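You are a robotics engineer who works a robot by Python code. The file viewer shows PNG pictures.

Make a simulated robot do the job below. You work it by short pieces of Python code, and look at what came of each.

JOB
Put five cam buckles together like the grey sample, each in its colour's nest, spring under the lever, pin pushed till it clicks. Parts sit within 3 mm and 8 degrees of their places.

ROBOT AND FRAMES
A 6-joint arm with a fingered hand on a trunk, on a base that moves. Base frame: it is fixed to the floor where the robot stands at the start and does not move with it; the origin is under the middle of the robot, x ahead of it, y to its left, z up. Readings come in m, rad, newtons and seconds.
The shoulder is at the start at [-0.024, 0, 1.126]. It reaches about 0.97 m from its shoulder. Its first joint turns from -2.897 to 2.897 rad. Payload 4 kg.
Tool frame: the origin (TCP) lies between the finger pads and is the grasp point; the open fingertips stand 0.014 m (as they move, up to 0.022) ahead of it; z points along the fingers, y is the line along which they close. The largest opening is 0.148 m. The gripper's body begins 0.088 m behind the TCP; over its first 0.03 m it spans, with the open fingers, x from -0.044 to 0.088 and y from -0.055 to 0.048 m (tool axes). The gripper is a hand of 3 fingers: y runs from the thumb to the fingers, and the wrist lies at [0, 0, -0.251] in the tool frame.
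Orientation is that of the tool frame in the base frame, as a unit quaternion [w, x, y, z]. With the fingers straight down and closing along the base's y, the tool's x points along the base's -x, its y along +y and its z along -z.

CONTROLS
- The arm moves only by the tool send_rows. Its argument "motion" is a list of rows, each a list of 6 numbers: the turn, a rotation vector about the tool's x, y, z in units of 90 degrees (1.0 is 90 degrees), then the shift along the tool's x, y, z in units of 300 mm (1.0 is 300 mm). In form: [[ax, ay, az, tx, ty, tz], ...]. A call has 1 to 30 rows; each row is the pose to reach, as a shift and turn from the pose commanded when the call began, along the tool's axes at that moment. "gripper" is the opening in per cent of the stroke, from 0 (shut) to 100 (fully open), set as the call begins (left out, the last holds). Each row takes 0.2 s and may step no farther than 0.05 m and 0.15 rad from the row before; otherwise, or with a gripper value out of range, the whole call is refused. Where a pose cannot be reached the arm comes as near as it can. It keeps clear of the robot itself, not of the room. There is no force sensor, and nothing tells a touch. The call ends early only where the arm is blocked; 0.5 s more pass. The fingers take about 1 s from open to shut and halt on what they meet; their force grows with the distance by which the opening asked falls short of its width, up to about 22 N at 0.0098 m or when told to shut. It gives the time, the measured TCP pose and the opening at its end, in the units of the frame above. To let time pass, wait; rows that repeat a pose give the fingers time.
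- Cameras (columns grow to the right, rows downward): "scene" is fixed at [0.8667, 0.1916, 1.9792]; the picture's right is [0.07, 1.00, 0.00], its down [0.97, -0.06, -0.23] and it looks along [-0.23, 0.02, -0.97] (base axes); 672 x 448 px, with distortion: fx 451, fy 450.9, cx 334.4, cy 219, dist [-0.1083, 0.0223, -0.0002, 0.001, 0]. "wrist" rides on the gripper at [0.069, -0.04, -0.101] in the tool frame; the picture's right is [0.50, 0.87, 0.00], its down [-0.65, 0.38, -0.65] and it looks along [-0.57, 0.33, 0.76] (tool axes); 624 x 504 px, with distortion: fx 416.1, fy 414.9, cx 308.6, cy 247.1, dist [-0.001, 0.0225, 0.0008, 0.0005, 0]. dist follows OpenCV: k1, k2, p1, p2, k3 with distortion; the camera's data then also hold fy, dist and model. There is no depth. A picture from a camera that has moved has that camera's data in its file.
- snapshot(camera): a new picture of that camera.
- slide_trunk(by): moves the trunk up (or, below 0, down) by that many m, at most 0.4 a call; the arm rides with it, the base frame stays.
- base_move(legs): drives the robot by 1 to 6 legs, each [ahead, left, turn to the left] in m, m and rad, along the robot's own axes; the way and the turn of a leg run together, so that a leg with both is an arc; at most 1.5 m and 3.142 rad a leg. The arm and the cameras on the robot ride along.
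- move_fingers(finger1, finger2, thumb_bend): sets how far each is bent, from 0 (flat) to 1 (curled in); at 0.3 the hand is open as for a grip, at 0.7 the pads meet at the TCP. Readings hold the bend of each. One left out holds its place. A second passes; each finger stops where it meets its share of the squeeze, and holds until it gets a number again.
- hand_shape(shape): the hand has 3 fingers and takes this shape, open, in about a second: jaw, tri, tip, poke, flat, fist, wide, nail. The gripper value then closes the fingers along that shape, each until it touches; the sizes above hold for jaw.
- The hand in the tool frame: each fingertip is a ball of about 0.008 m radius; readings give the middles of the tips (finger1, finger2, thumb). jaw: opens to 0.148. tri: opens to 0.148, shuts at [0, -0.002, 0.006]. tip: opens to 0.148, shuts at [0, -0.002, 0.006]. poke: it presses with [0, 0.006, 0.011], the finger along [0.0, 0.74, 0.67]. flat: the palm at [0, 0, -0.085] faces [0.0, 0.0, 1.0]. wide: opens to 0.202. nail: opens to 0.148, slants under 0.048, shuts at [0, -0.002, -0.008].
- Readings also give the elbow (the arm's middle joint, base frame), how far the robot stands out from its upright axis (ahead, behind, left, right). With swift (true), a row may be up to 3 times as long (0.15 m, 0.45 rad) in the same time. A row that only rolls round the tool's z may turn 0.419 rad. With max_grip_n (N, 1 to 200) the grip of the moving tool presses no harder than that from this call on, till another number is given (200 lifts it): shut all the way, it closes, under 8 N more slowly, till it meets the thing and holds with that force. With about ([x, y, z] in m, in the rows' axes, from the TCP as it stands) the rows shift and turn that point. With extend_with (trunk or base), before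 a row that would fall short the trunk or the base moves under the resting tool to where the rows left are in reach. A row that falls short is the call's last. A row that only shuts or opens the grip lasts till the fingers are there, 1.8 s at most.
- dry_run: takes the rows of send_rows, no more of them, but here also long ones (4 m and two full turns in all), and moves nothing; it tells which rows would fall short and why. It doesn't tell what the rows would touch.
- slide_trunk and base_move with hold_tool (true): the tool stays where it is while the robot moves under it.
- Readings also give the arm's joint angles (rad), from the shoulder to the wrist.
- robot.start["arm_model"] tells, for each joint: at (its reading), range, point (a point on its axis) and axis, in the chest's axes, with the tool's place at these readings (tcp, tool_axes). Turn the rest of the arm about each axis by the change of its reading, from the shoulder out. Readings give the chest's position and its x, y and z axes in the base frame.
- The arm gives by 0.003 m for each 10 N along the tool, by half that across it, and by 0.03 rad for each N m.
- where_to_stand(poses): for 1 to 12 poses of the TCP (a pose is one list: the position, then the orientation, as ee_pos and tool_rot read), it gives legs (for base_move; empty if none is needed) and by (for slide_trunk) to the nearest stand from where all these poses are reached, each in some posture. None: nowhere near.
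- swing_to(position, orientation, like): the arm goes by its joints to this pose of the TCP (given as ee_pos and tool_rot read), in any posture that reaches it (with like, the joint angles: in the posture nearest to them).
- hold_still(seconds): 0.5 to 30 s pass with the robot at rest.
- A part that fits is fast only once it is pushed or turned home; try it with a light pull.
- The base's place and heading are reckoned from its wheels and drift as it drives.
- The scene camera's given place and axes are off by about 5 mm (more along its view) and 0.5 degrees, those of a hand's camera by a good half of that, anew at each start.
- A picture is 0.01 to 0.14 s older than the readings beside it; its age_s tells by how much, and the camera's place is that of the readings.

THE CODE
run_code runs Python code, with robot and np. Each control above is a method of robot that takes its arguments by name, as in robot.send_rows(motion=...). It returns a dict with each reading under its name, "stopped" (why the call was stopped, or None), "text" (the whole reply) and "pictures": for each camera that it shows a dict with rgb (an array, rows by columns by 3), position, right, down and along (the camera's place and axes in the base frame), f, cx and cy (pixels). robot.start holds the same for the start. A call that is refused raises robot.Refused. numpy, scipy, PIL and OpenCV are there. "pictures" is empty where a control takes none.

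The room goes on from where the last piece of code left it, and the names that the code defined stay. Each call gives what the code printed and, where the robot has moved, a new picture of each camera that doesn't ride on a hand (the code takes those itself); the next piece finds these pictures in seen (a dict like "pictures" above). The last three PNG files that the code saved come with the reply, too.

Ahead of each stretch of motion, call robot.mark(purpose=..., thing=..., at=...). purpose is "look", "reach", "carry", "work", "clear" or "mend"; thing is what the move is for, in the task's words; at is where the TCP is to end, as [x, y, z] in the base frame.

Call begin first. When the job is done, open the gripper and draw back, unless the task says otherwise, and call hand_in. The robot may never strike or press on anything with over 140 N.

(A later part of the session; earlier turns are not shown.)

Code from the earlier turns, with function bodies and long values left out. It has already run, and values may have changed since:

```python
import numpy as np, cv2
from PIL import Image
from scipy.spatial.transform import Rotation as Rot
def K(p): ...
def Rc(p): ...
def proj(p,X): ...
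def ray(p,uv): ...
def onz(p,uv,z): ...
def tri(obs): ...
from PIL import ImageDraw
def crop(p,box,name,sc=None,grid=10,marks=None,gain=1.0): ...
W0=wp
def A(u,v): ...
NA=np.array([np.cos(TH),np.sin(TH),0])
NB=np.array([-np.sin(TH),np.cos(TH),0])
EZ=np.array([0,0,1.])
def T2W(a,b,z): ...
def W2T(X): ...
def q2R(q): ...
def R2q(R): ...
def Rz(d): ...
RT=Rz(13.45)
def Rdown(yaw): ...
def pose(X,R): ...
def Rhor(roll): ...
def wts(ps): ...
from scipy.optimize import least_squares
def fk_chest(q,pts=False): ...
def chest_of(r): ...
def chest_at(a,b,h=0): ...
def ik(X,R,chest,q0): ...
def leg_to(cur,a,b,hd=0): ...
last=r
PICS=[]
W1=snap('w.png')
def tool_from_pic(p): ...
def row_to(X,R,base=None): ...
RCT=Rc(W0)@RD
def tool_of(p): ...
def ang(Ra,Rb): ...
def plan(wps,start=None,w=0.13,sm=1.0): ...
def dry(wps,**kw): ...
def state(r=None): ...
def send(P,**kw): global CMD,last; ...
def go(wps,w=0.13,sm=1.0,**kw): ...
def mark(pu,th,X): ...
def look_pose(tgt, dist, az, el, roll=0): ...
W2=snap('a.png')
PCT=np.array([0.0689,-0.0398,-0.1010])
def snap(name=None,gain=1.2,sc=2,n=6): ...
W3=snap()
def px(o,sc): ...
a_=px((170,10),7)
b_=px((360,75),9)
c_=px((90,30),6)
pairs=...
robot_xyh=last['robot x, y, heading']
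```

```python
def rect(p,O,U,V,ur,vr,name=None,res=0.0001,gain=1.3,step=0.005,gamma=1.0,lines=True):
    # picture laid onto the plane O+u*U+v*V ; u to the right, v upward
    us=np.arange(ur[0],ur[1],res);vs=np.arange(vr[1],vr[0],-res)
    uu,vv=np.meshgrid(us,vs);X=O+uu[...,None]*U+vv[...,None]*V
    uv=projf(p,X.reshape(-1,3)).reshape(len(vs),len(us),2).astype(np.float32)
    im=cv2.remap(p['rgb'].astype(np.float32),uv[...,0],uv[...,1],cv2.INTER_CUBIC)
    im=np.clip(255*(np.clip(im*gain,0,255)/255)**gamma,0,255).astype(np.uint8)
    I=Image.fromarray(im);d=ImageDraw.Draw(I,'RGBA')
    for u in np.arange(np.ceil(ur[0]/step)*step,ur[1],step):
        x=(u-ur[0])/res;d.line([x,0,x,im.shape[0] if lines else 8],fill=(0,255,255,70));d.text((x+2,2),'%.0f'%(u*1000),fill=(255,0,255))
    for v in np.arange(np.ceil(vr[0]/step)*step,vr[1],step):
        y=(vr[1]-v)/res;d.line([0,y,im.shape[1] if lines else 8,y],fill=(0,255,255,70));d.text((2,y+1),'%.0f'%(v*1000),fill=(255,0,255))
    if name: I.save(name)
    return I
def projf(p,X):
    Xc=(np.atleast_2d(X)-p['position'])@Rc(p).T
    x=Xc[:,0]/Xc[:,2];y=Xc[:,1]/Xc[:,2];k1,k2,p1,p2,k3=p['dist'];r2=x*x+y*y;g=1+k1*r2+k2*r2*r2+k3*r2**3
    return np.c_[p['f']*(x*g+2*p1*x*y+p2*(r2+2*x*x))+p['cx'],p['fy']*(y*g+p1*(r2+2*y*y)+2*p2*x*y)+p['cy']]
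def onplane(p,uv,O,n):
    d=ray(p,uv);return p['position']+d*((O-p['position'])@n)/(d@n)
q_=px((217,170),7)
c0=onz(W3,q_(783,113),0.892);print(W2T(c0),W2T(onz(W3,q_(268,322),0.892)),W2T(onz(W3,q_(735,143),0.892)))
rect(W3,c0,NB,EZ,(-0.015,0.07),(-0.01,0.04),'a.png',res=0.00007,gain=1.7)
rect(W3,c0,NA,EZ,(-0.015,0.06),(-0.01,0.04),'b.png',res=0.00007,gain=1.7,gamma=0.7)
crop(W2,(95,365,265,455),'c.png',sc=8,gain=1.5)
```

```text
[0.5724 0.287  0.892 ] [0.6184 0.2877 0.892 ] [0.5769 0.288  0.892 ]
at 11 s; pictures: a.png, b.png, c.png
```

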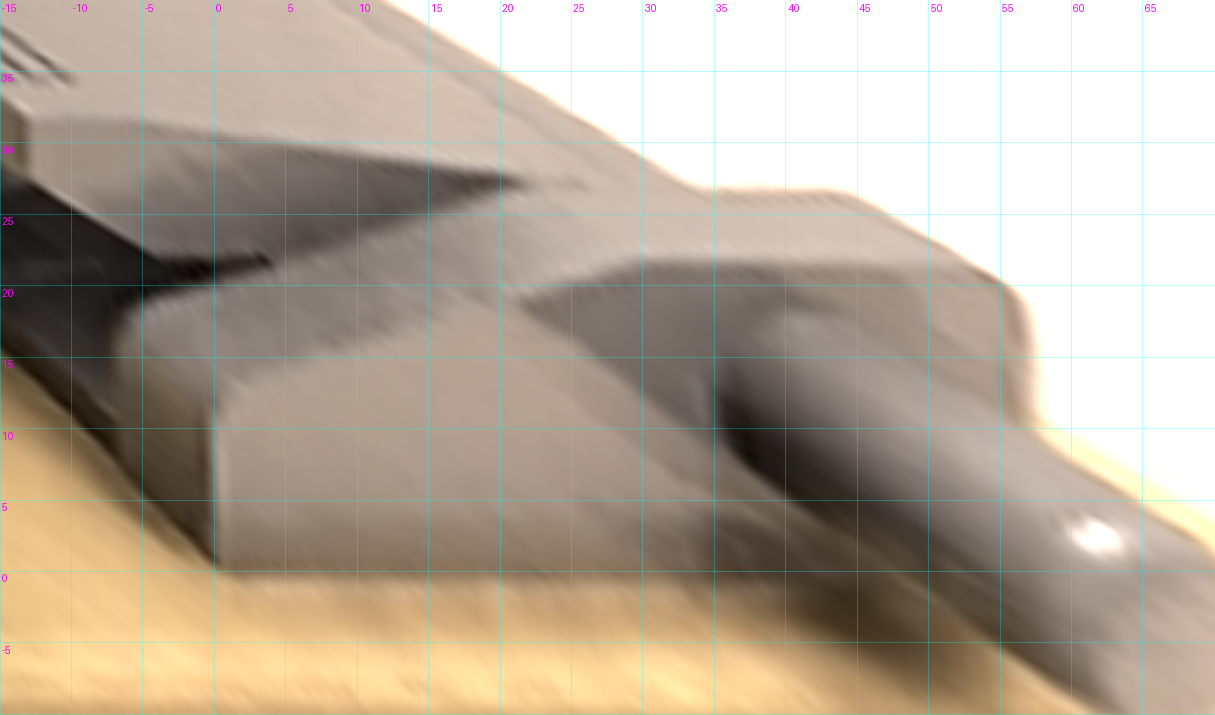

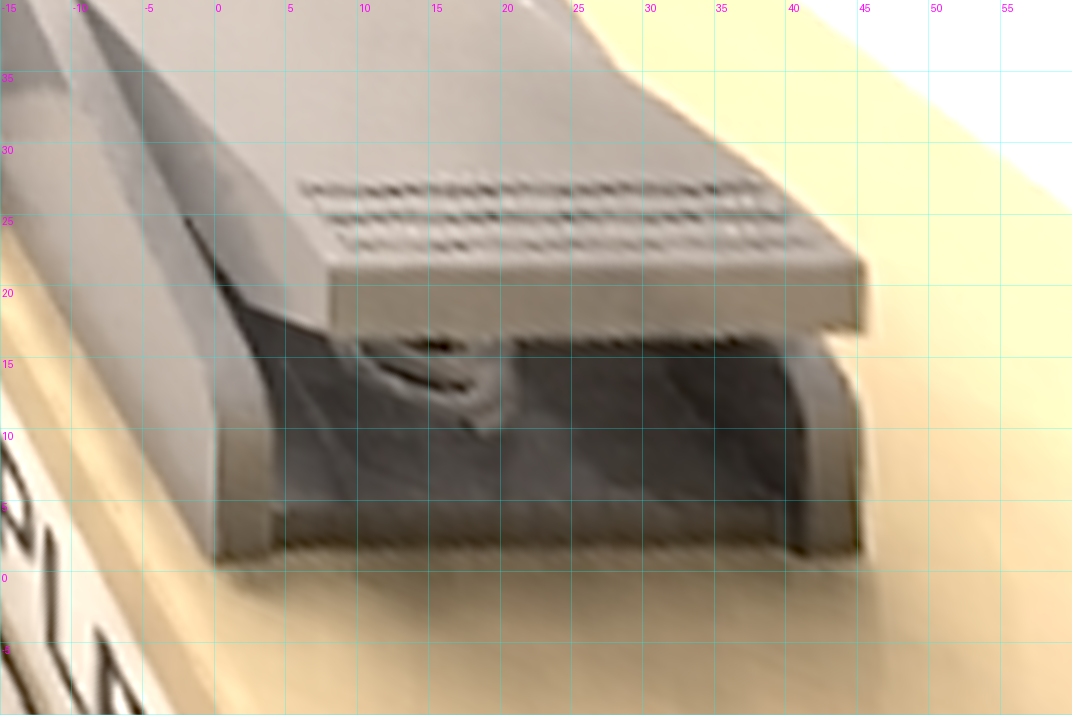

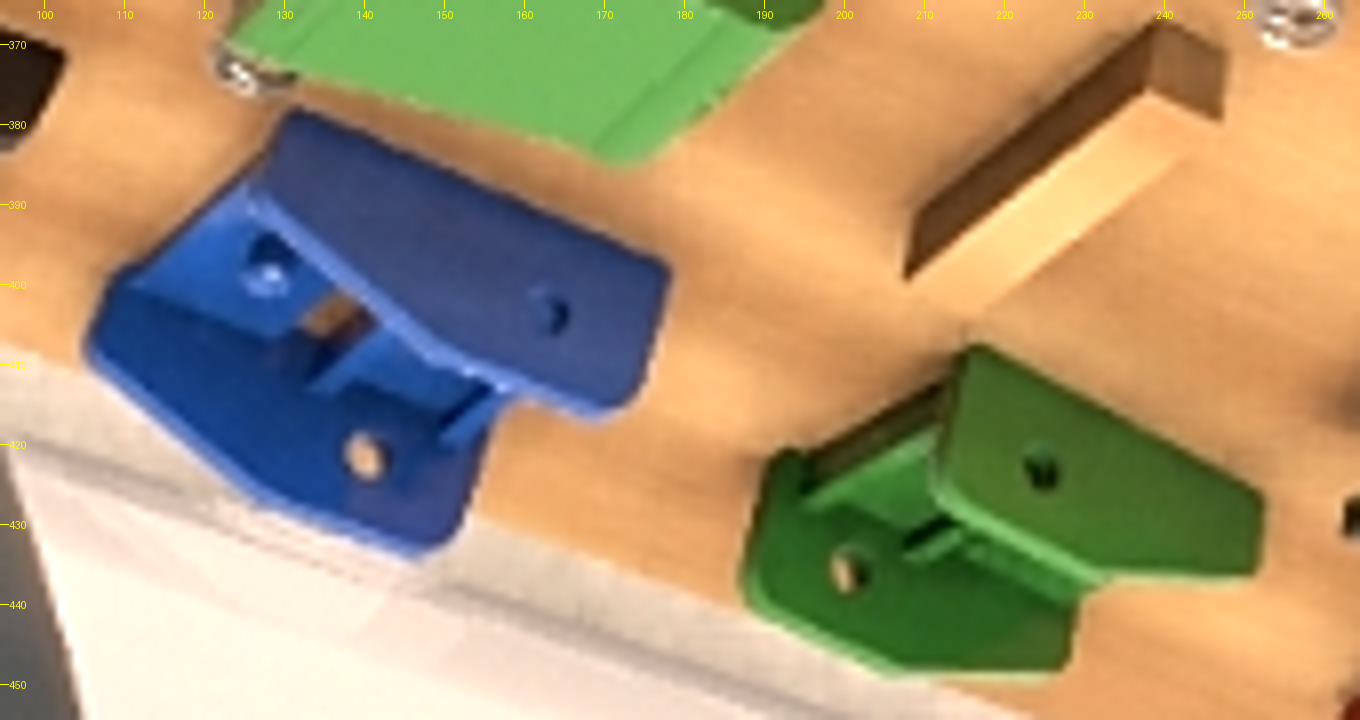

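```python
mark('reach','yellow buckle frame',T2W(0.814,-0.168,0.885))
go([(T2W(0.61,0.20,1.0),Rdown(10)),(T2W(0.77,0.08,0.99),Rdown(-30))])
WA=snap('a.png')
go([(T2W(0.84,-0.06,0.975),Rdown(-100))],gripper=55)
WB=snap('b.png');print(last['fingertips'])
```

```text
t 13.6 T [0.769  0.0789 0.988 ] err mm [-1.  -1.1 -2. ] rot err 0.0045 gap 0.1478 bend [0.3, 0.3, 0.3] q [-0.234, 0.513, 0.0, 1.532, -0.042, 0.97, -0.836] stop None
pic 4 6 tool [0.7687 0.0788 0.9906]
t 16.5 T [ 0.8381 -0.0608  0.9736] err mm [-1.9 -0.8 -1.4] rot err 0.006 gap 0.0814 bend [0.48, 0.48, 0.48] q [0.019, 0.688, 0.0, 1.246, 0.002, 1.072, 0.108] stop None
pic 5 6 tool [ 0.8382 -0.0606  0.9756]
[[0.0424, 0.0237, 0.006], [-0.0423, 0.0231, 0.0062], [0.0004, -0.0489, 0.0064]]
at 16 s; pictures: scene, a.png, b.png
```

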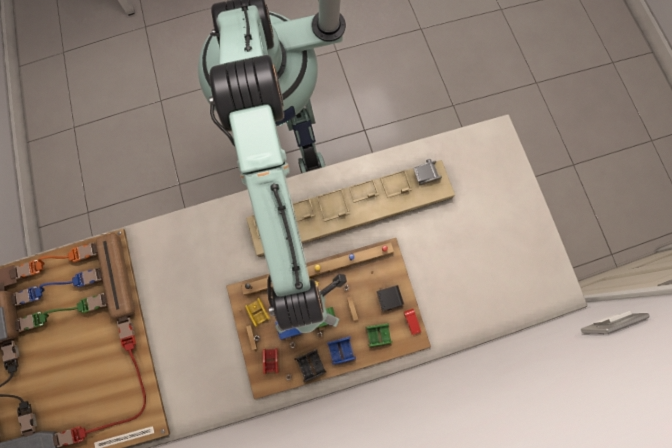

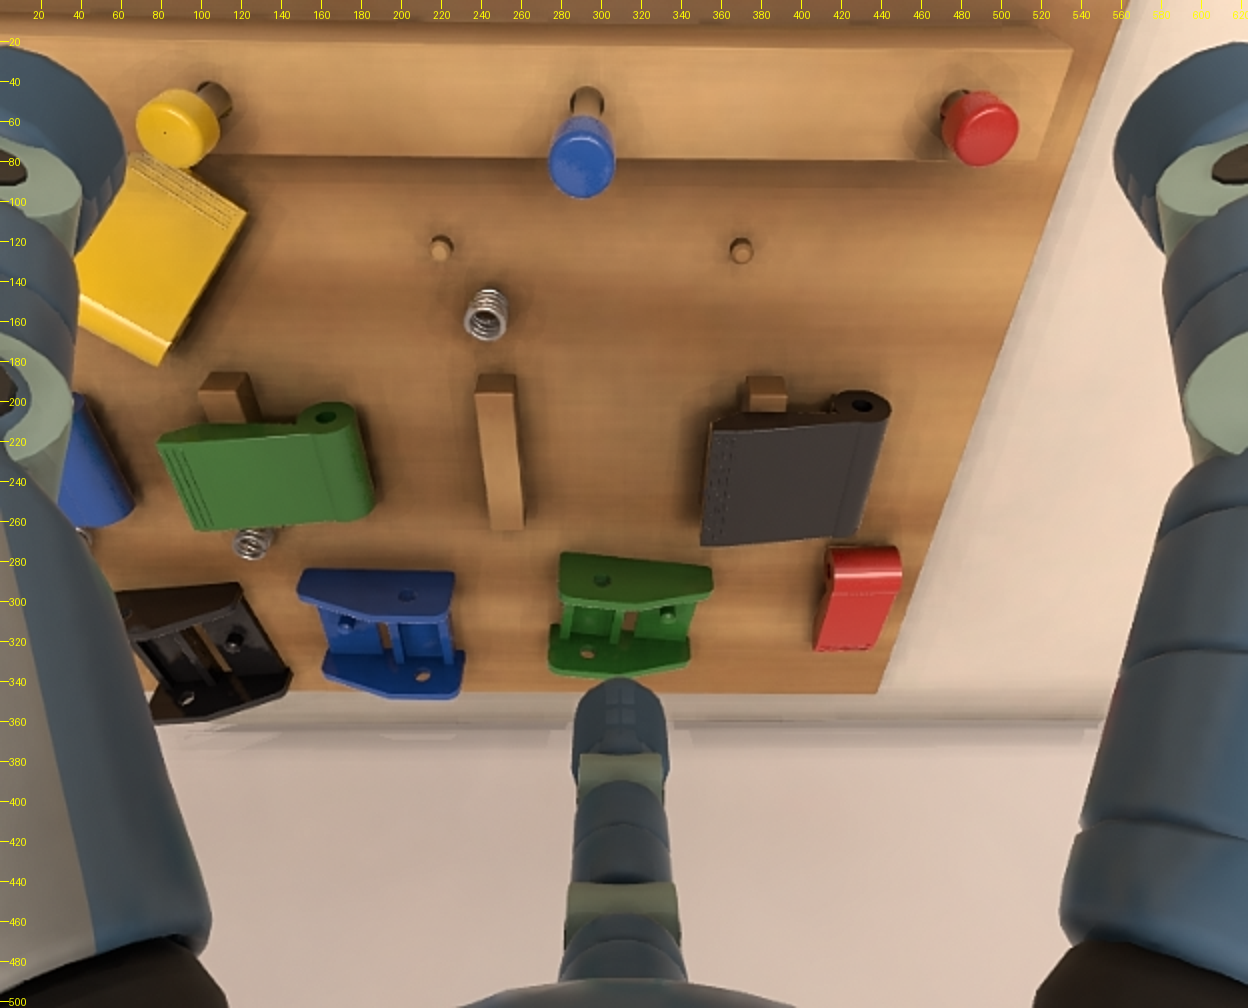

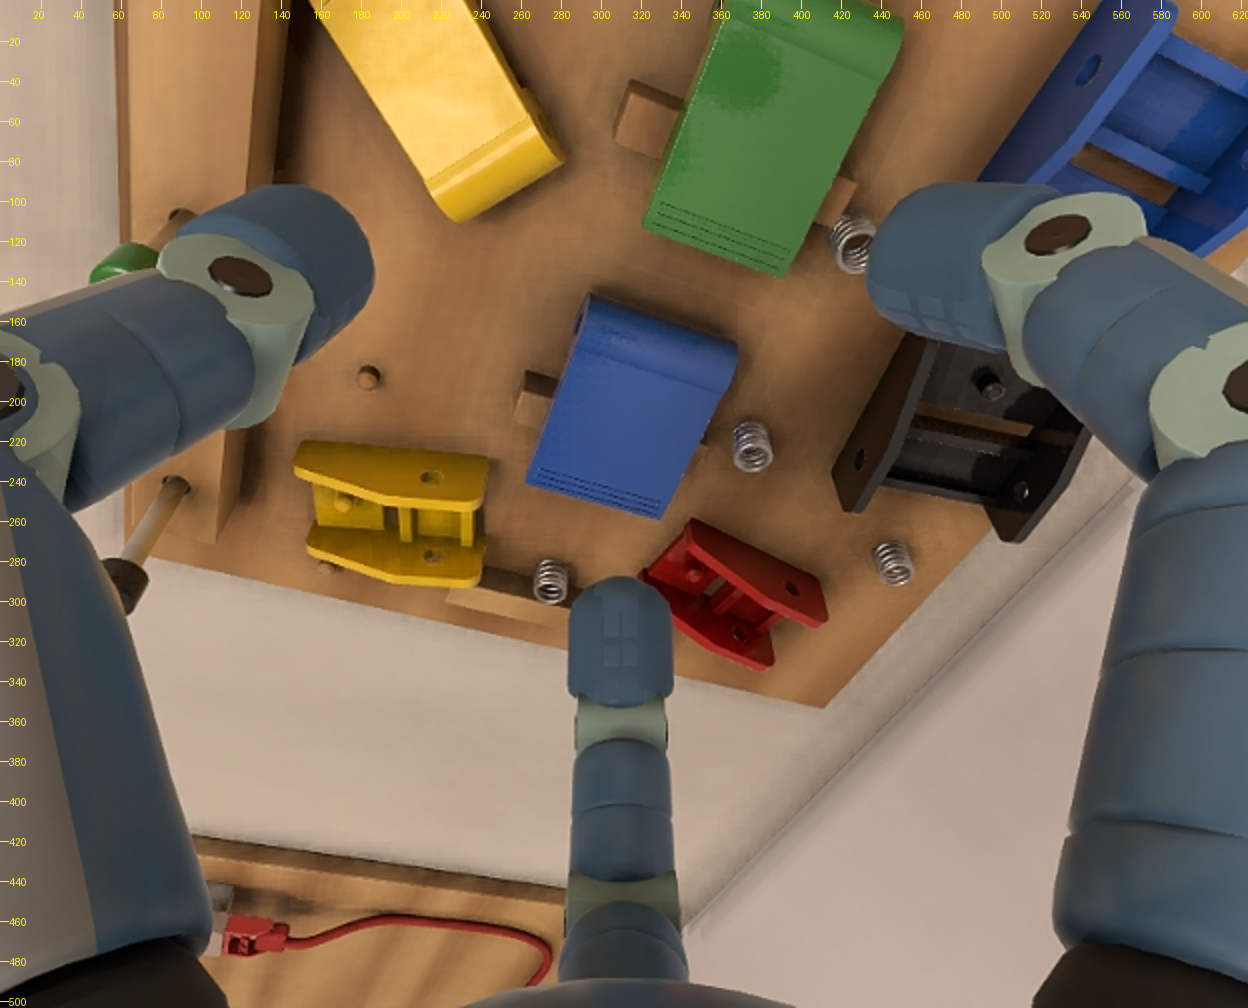

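```python
print(last['ee_pos'],last['tool_rot'],last['joint angles'])
r=robot.hold_still(seconds=0.5);last=r
print(r['ee_pos'],r['tool_rot'],r['joint angles'],r['fingertips'])
p=robot.snapshot(camera='wrist')['pictures']['wrist']
print(p['position'],WB['position'],tool_of(p)[0], tool_of(p)[1].T@(p['position']-np.array(r['ee_pos'])), R2q(tool_of(p)[1]))
crop(WB,(135,205,315,315),'a.png',sc=8,gain=1.3)
crop(WA,(140,265,370,360),'b.png',sc=6,gain=1.6)
crop(WB,(400,0,624,300),'c.png',sc=4,gain=2.0)
```

```text
[0.8293, 0.1358, 0.9736] [0.002, 0.685, 0.729, 0.002] [0.019, 0.688, 0.0, 1.246, 0.002, 1.072, 0.108]
[0.8294, 0.1358, 0.9734] [0.002, 0.685, 0.728, 0.002] [0.019, 0.688, 0.0, 1.244, 0.002, 1.073, 0.108] [[0.0424, 0.0237, 0.006], [-0.0423, 0.0231, 0.0062], [0.0004, -0.0489, 0.0064]]
[0.7851 0.2021 1.0764] [0.7849 0.2021 1.0766] [0.8294 0.1361 0.9753] [ 0.0692 -0.0398 -0.1029] [9.699945400690845e-05, 0.6848493236683832, 0.7286824599439498, 0.0018074933188857714]
at 17 s; pictures: scene, a.png, b.png, c.png
```

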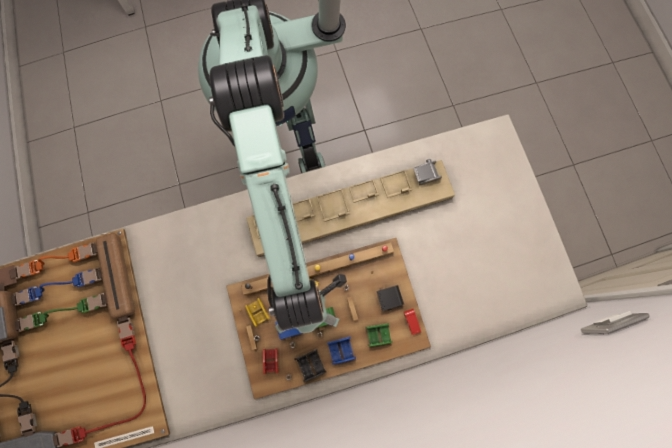

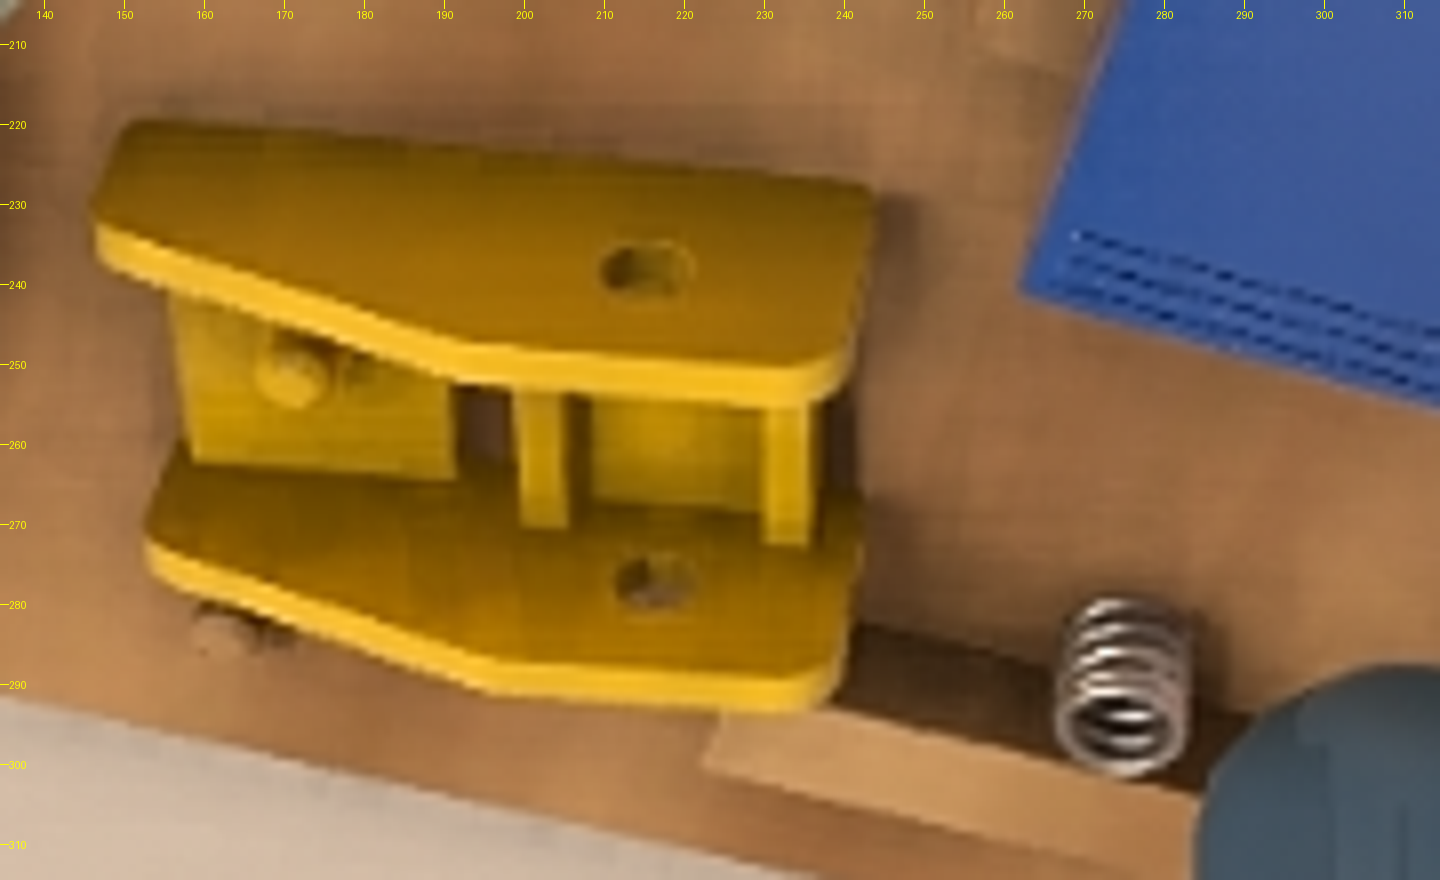

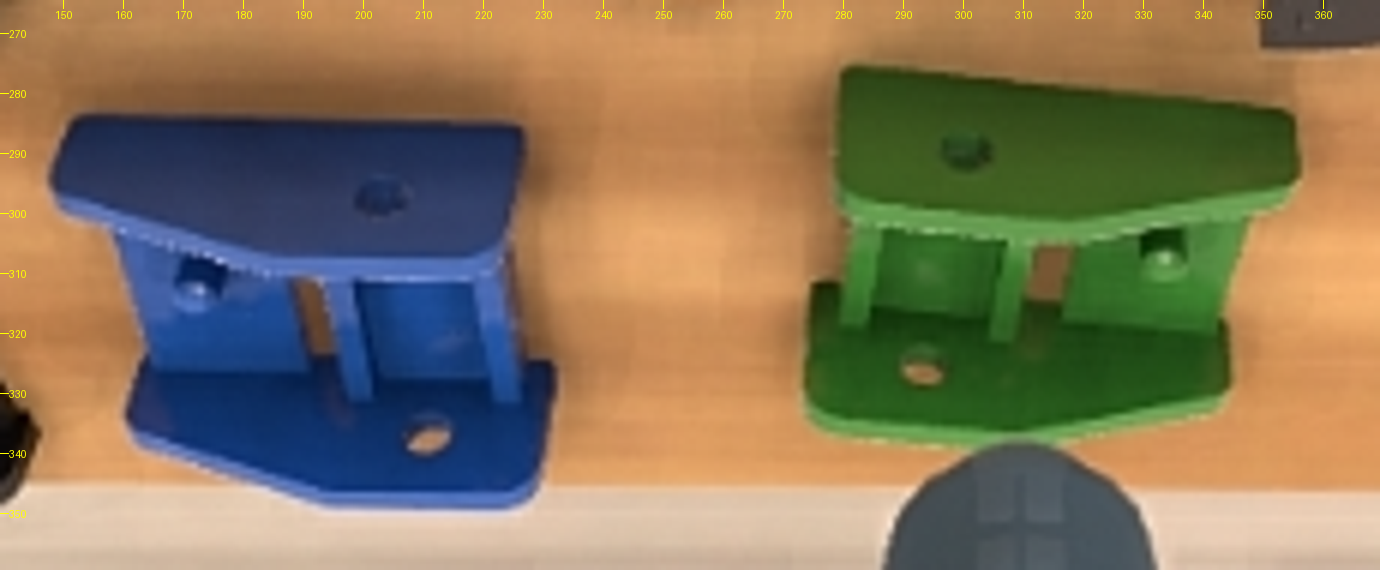

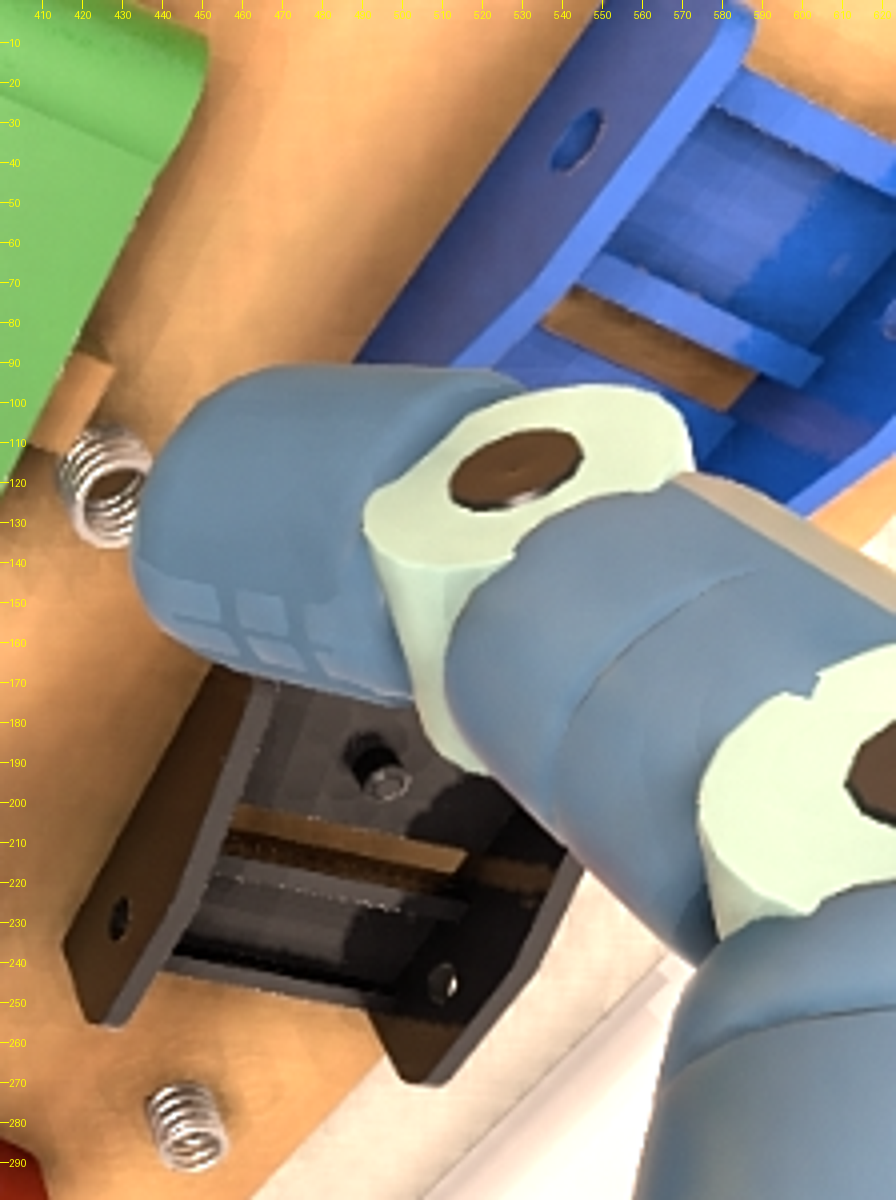

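```python
for p in (W0,W1,W2): p['rgb']=p['rgb'].astype(np.float32)
W1['id']=0;W2['id']=1
h2=lambda X,Y:(X/2-.5,Y/2-.5)
w1a=px((220,200),8);w1b=px((350,230),7);w2c=px((95,365),8);wab=px((140,265),6);wba=px((135,205),8);wbc=px((400,0),4)
LM={'gl1':[(WA,h2(158,441)),(WB,h2(644,228)),(W1,w1a(1075,755))],
'gl2':[(WA,h2(193,531)),(WB,h2(783,277)),(W1,w1a(975,888)),(W2,w2c(228,45))],
'bh':[(WA,wab(382,196)),(WB,wbc(577,140)),(W2,w2c(550,312)),(W1,w1a(1130,1072))],
'gh':[(WA,wab(966,152)),(W2,w2c(1040,470)),(W1,w1b(368,798))],
's4':[(WA,h2(486,321)),(W2,h2(515,733)),(W1,w1b(543,472))],
'pegA':[(WA,h2(441,251)),(W2,h2(518,693)),(W1,w1b(544,368))],
's3':[(WA,h2(254,547)),(WB,wbc(112,500))],
'bl':[(WB,wba(1018,291)),(W1,w1a(655,593))],
's1':[(WB,wba(1120,727)),(W1,w1a(298,527))],
's5':[(WB,wbc(193,1145)),(W1,w1a(307,980))],
's2':[(WB,h2(754,456)),(W1,w1a(610,812))],
'trR':[(WB,h2(824,708)),(W1,h2(390,612))],
'trL':[(WA,h2(877,693)),(W1,w1b(535,1062)),(W2,h2(532,939))],
'peg2':[(WB,h2(368,379)),(W1,w1a(828,315)),(W2,h2(180,519))],
'kpeg':[(WA,h2(235,643)),(WB,wbc(388,780))],
'ypin':[(WA,h2(178,129)),(W2,h2(488,680)),(W1,w1b(569,316))],
'rpin':[(WA,h2(981,133)),(W2,h2(775,817)),(W1,w1b(1241,573))],
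'bpin':[(WA,h2(581,168)),(W1,w1b(950,515))],
'gpin':[(W2,h2(287,600)),(W1,w1a(1243,446))],
'ypeg':[(WB,wba(292,378)),(W1,w1a(565,238))],
'bar2a':[(WA,h2(476,391)),(W2,w2c(1150,88)),(W1,w1b(455,530))],
'bar2b':[(WA,h2(490,529)),(W2,w2c(908,280)),(W1,w1b(288,678))],
}
for k,(u2,u1) in pairs.items(): LM['n '+k]=[(W2,u2),(W1,u1)]
HE=np.zeros(6)
def rv(v): return Rot.from_rotvec(v).as_matrix()
def cam_of(p,he,d):
    Rt=p['R']@rv(d[3:]);X=p['X']+d[:3]
    Rcam=rv(he[3:])@RCT@Rt.T
    return X+Rt@(PCT+he[:3]),Rcam
def set_cam(p,he,d):
    C,R=cam_of(p,he,d);p['position']=C;p['right'],p['down'],p['along']=R;p['d']=np.array(d)
def apply_cal(p): set_cam(p,HE,np.zeros(6))
def pj(p,C,R,X):
    Xc=(np.atleast_2d(X)-C)@R.T
    x=Xc[:,0]/Xc[:,2];y=Xc[:,1]/Xc[:,2];k1,k2,p1,p2,k3=p['dist'];r2=x*x+y*y;g=1+k1*r2+k2*r2*r2
    return np.c_[p['f']*(x*g+2*p1*x*y+p2*(r2+2*x*x))+p['cx'],p['fy']*(y*g+p1*(r2+2*y*y)+2*p2*x*y)+p['cy']]
ps=[W1,W2,WA,WB];names=list(LM)
x0=np.r_[np.zeros(6+6*len(ps)),np.concatenate([tri(LM[k])[0] for k in names])]
def f(x):
    he=x[:6];ds=x[6:6+6*len(ps)].reshape(-1,6);Xs=x[6+6*len(ps):].reshape(-1,3)
    cams={id(p):cam_of(p,he,d) for p,d in zip(ps,ds)}
    r=[he/np.r_[[.003]*3,[.005]*3],(ds/np.r_[[.001]*3,[.003]*3]).ravel()]
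    for k,X in zip(names,Xs):
        for p,uv in LM[k]: r.append((pj(p,*cams[id(p)],X)[0]-uv)/0.5)
    return np.concatenate(r)
o=least_squares(f,x0,x_scale=1e-3,loss='soft_l1');x=o.x
print('he',x[:6]);print(x[6:30].reshape(-1,6))
HE=x[:6].copy()
for p,d in zip(ps,x[6:30].reshape(-1,6)): set_cam(p,HE,d)
apply_cal(W3)
for k in names:
    X,e=tri(LM[k]);print(k,W2T(X),np.abs(e).max())
```

```text
he [-0.0019  0.0027  0.0001  0.0021  0.0019  0.0004]
[[ 0.0003  0.0002  0.0004  0.0004 -0.0015  0.0013]
 [-0.0003  0.0001  0.0001  0.0008 -0.0008 -0.0017]
 [-0.0001 -0.0001 -0.0002 -0.0016  0.0012  0.0002]
 [ 0.0001 -0.0002 -0.0003  0.0006  0.0003  0.0005]]
gl1 [ 0.8462 -0.0616  0.8883] 0.9
gl2 [ 0.8815 -0.0612  0.8911] 1.0
bh [0.9247 0.0002 0.8809] 0.2
gh [0.9173 0.0731 0.8802] 0.2
s4 [0.8112 0.0414 0.8777] 0.4
pegA [0.7932 0.0296 0.8697] 0.3
s3 [ 0.9003 -0.0519  0.8794] 1.6
bl [ 0.8413 -0.145   0.8907] 0.1
s1 [ 0.8651 -0.1997  0.8792] 0.0
s5 [ 0.9754 -0.1517  0.8777] 0.6
s2 [ 0.9059 -0.1217  0.8781] 0.2
trR [ 1.0022 -0.2465  0.8635] 0.9
trL [1.01   0.1968 0.8631] 0.4
peg2 [ 0.7906 -0.1395  0.8702] 0.2
kpeg [ 0.9638 -0.0794  0.8718] 0.1
ypin [ 0.7482 -0.0115  0.9125] 2.0
rpin [0.7506 0.1573 0.9052] 0.2
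bpin [0.75   0.0725 0.9257] 1.5
gpin [ 0.7475 -0.0961  0.9216] 0.2
ypeg [ 0.7912 -0.186   0.8762] 0.1
bar2a [0.8345 0.0357 0.8784] 0.2
bar2b [0.8921 0.0344 0.8781] 0.9
n strip bottom [ 0.5735 -0.1487  0.8595] 0.2
n strip top [ 0.5736 -0.1477  0.8892] 0.3
n label TL [ 0.5736 -0.1303  0.8804] 0.1
n label TR [ 0.573  -0.0678  0.8801] 0.1
n bs1 [ 0.6307 -0.0938  0.9085] 0.2
n bs2 [ 0.6296 -0.0774  0.9106] 0.1
n bs4 [ 0.6354 -0.0941  0.9096] 0.1
n far outer left [ 0.6354 -0.1323  0.8939] 0.3
n inner FL top [ 0.6298 -0.1285  0.8932] 0.1
n inner FR top [ 0.6296 -0.0684  0.8925] 0.1
n inner NR top [ 0.577  -0.0689  0.8916] 0.1
n inner NL top [ 0.5777 -0.1288  0.8922] 0.2
at 17 s; pictures: none, as the robot has not moved
```

```python
def dirT(deg): return RT@np.array([np.cos(np.radians(deg)),np.sin(np.radians(deg)),0])
ZT=0.864
A1=onz(WB,wba(130,118),ZT);A2=onz(WB,wba(875,183),ZT);print(W2T(A1),W2T(A2),np.linalg.norm(A2-A1))
U=(A2-A1)/np.linalg.norm(A2-A1)
rect(WB,A1,U,EZ,(-0.008,0.068),(-0.006,0.036),'a.png',res=0.00006,gain=1.5)
waa=px((70,190),8)
crop(WA,(70,180,230,290),'b.png',sc=8,gain=1.6)
G=tri(LM['gl1'])[0]
rect(WA,G,dirT(90),EZ,(-0.008,0.068),(-0.03,0.012),'c.png',res=0.00006,gain=2.0)
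```

```text
[ 0.7738 -0.1742  0.864 ] [ 0.8313 -0.1603  0.864 ] 0.05915392511684409
at 17 s; pictures: a.png, b.png, c.png
```

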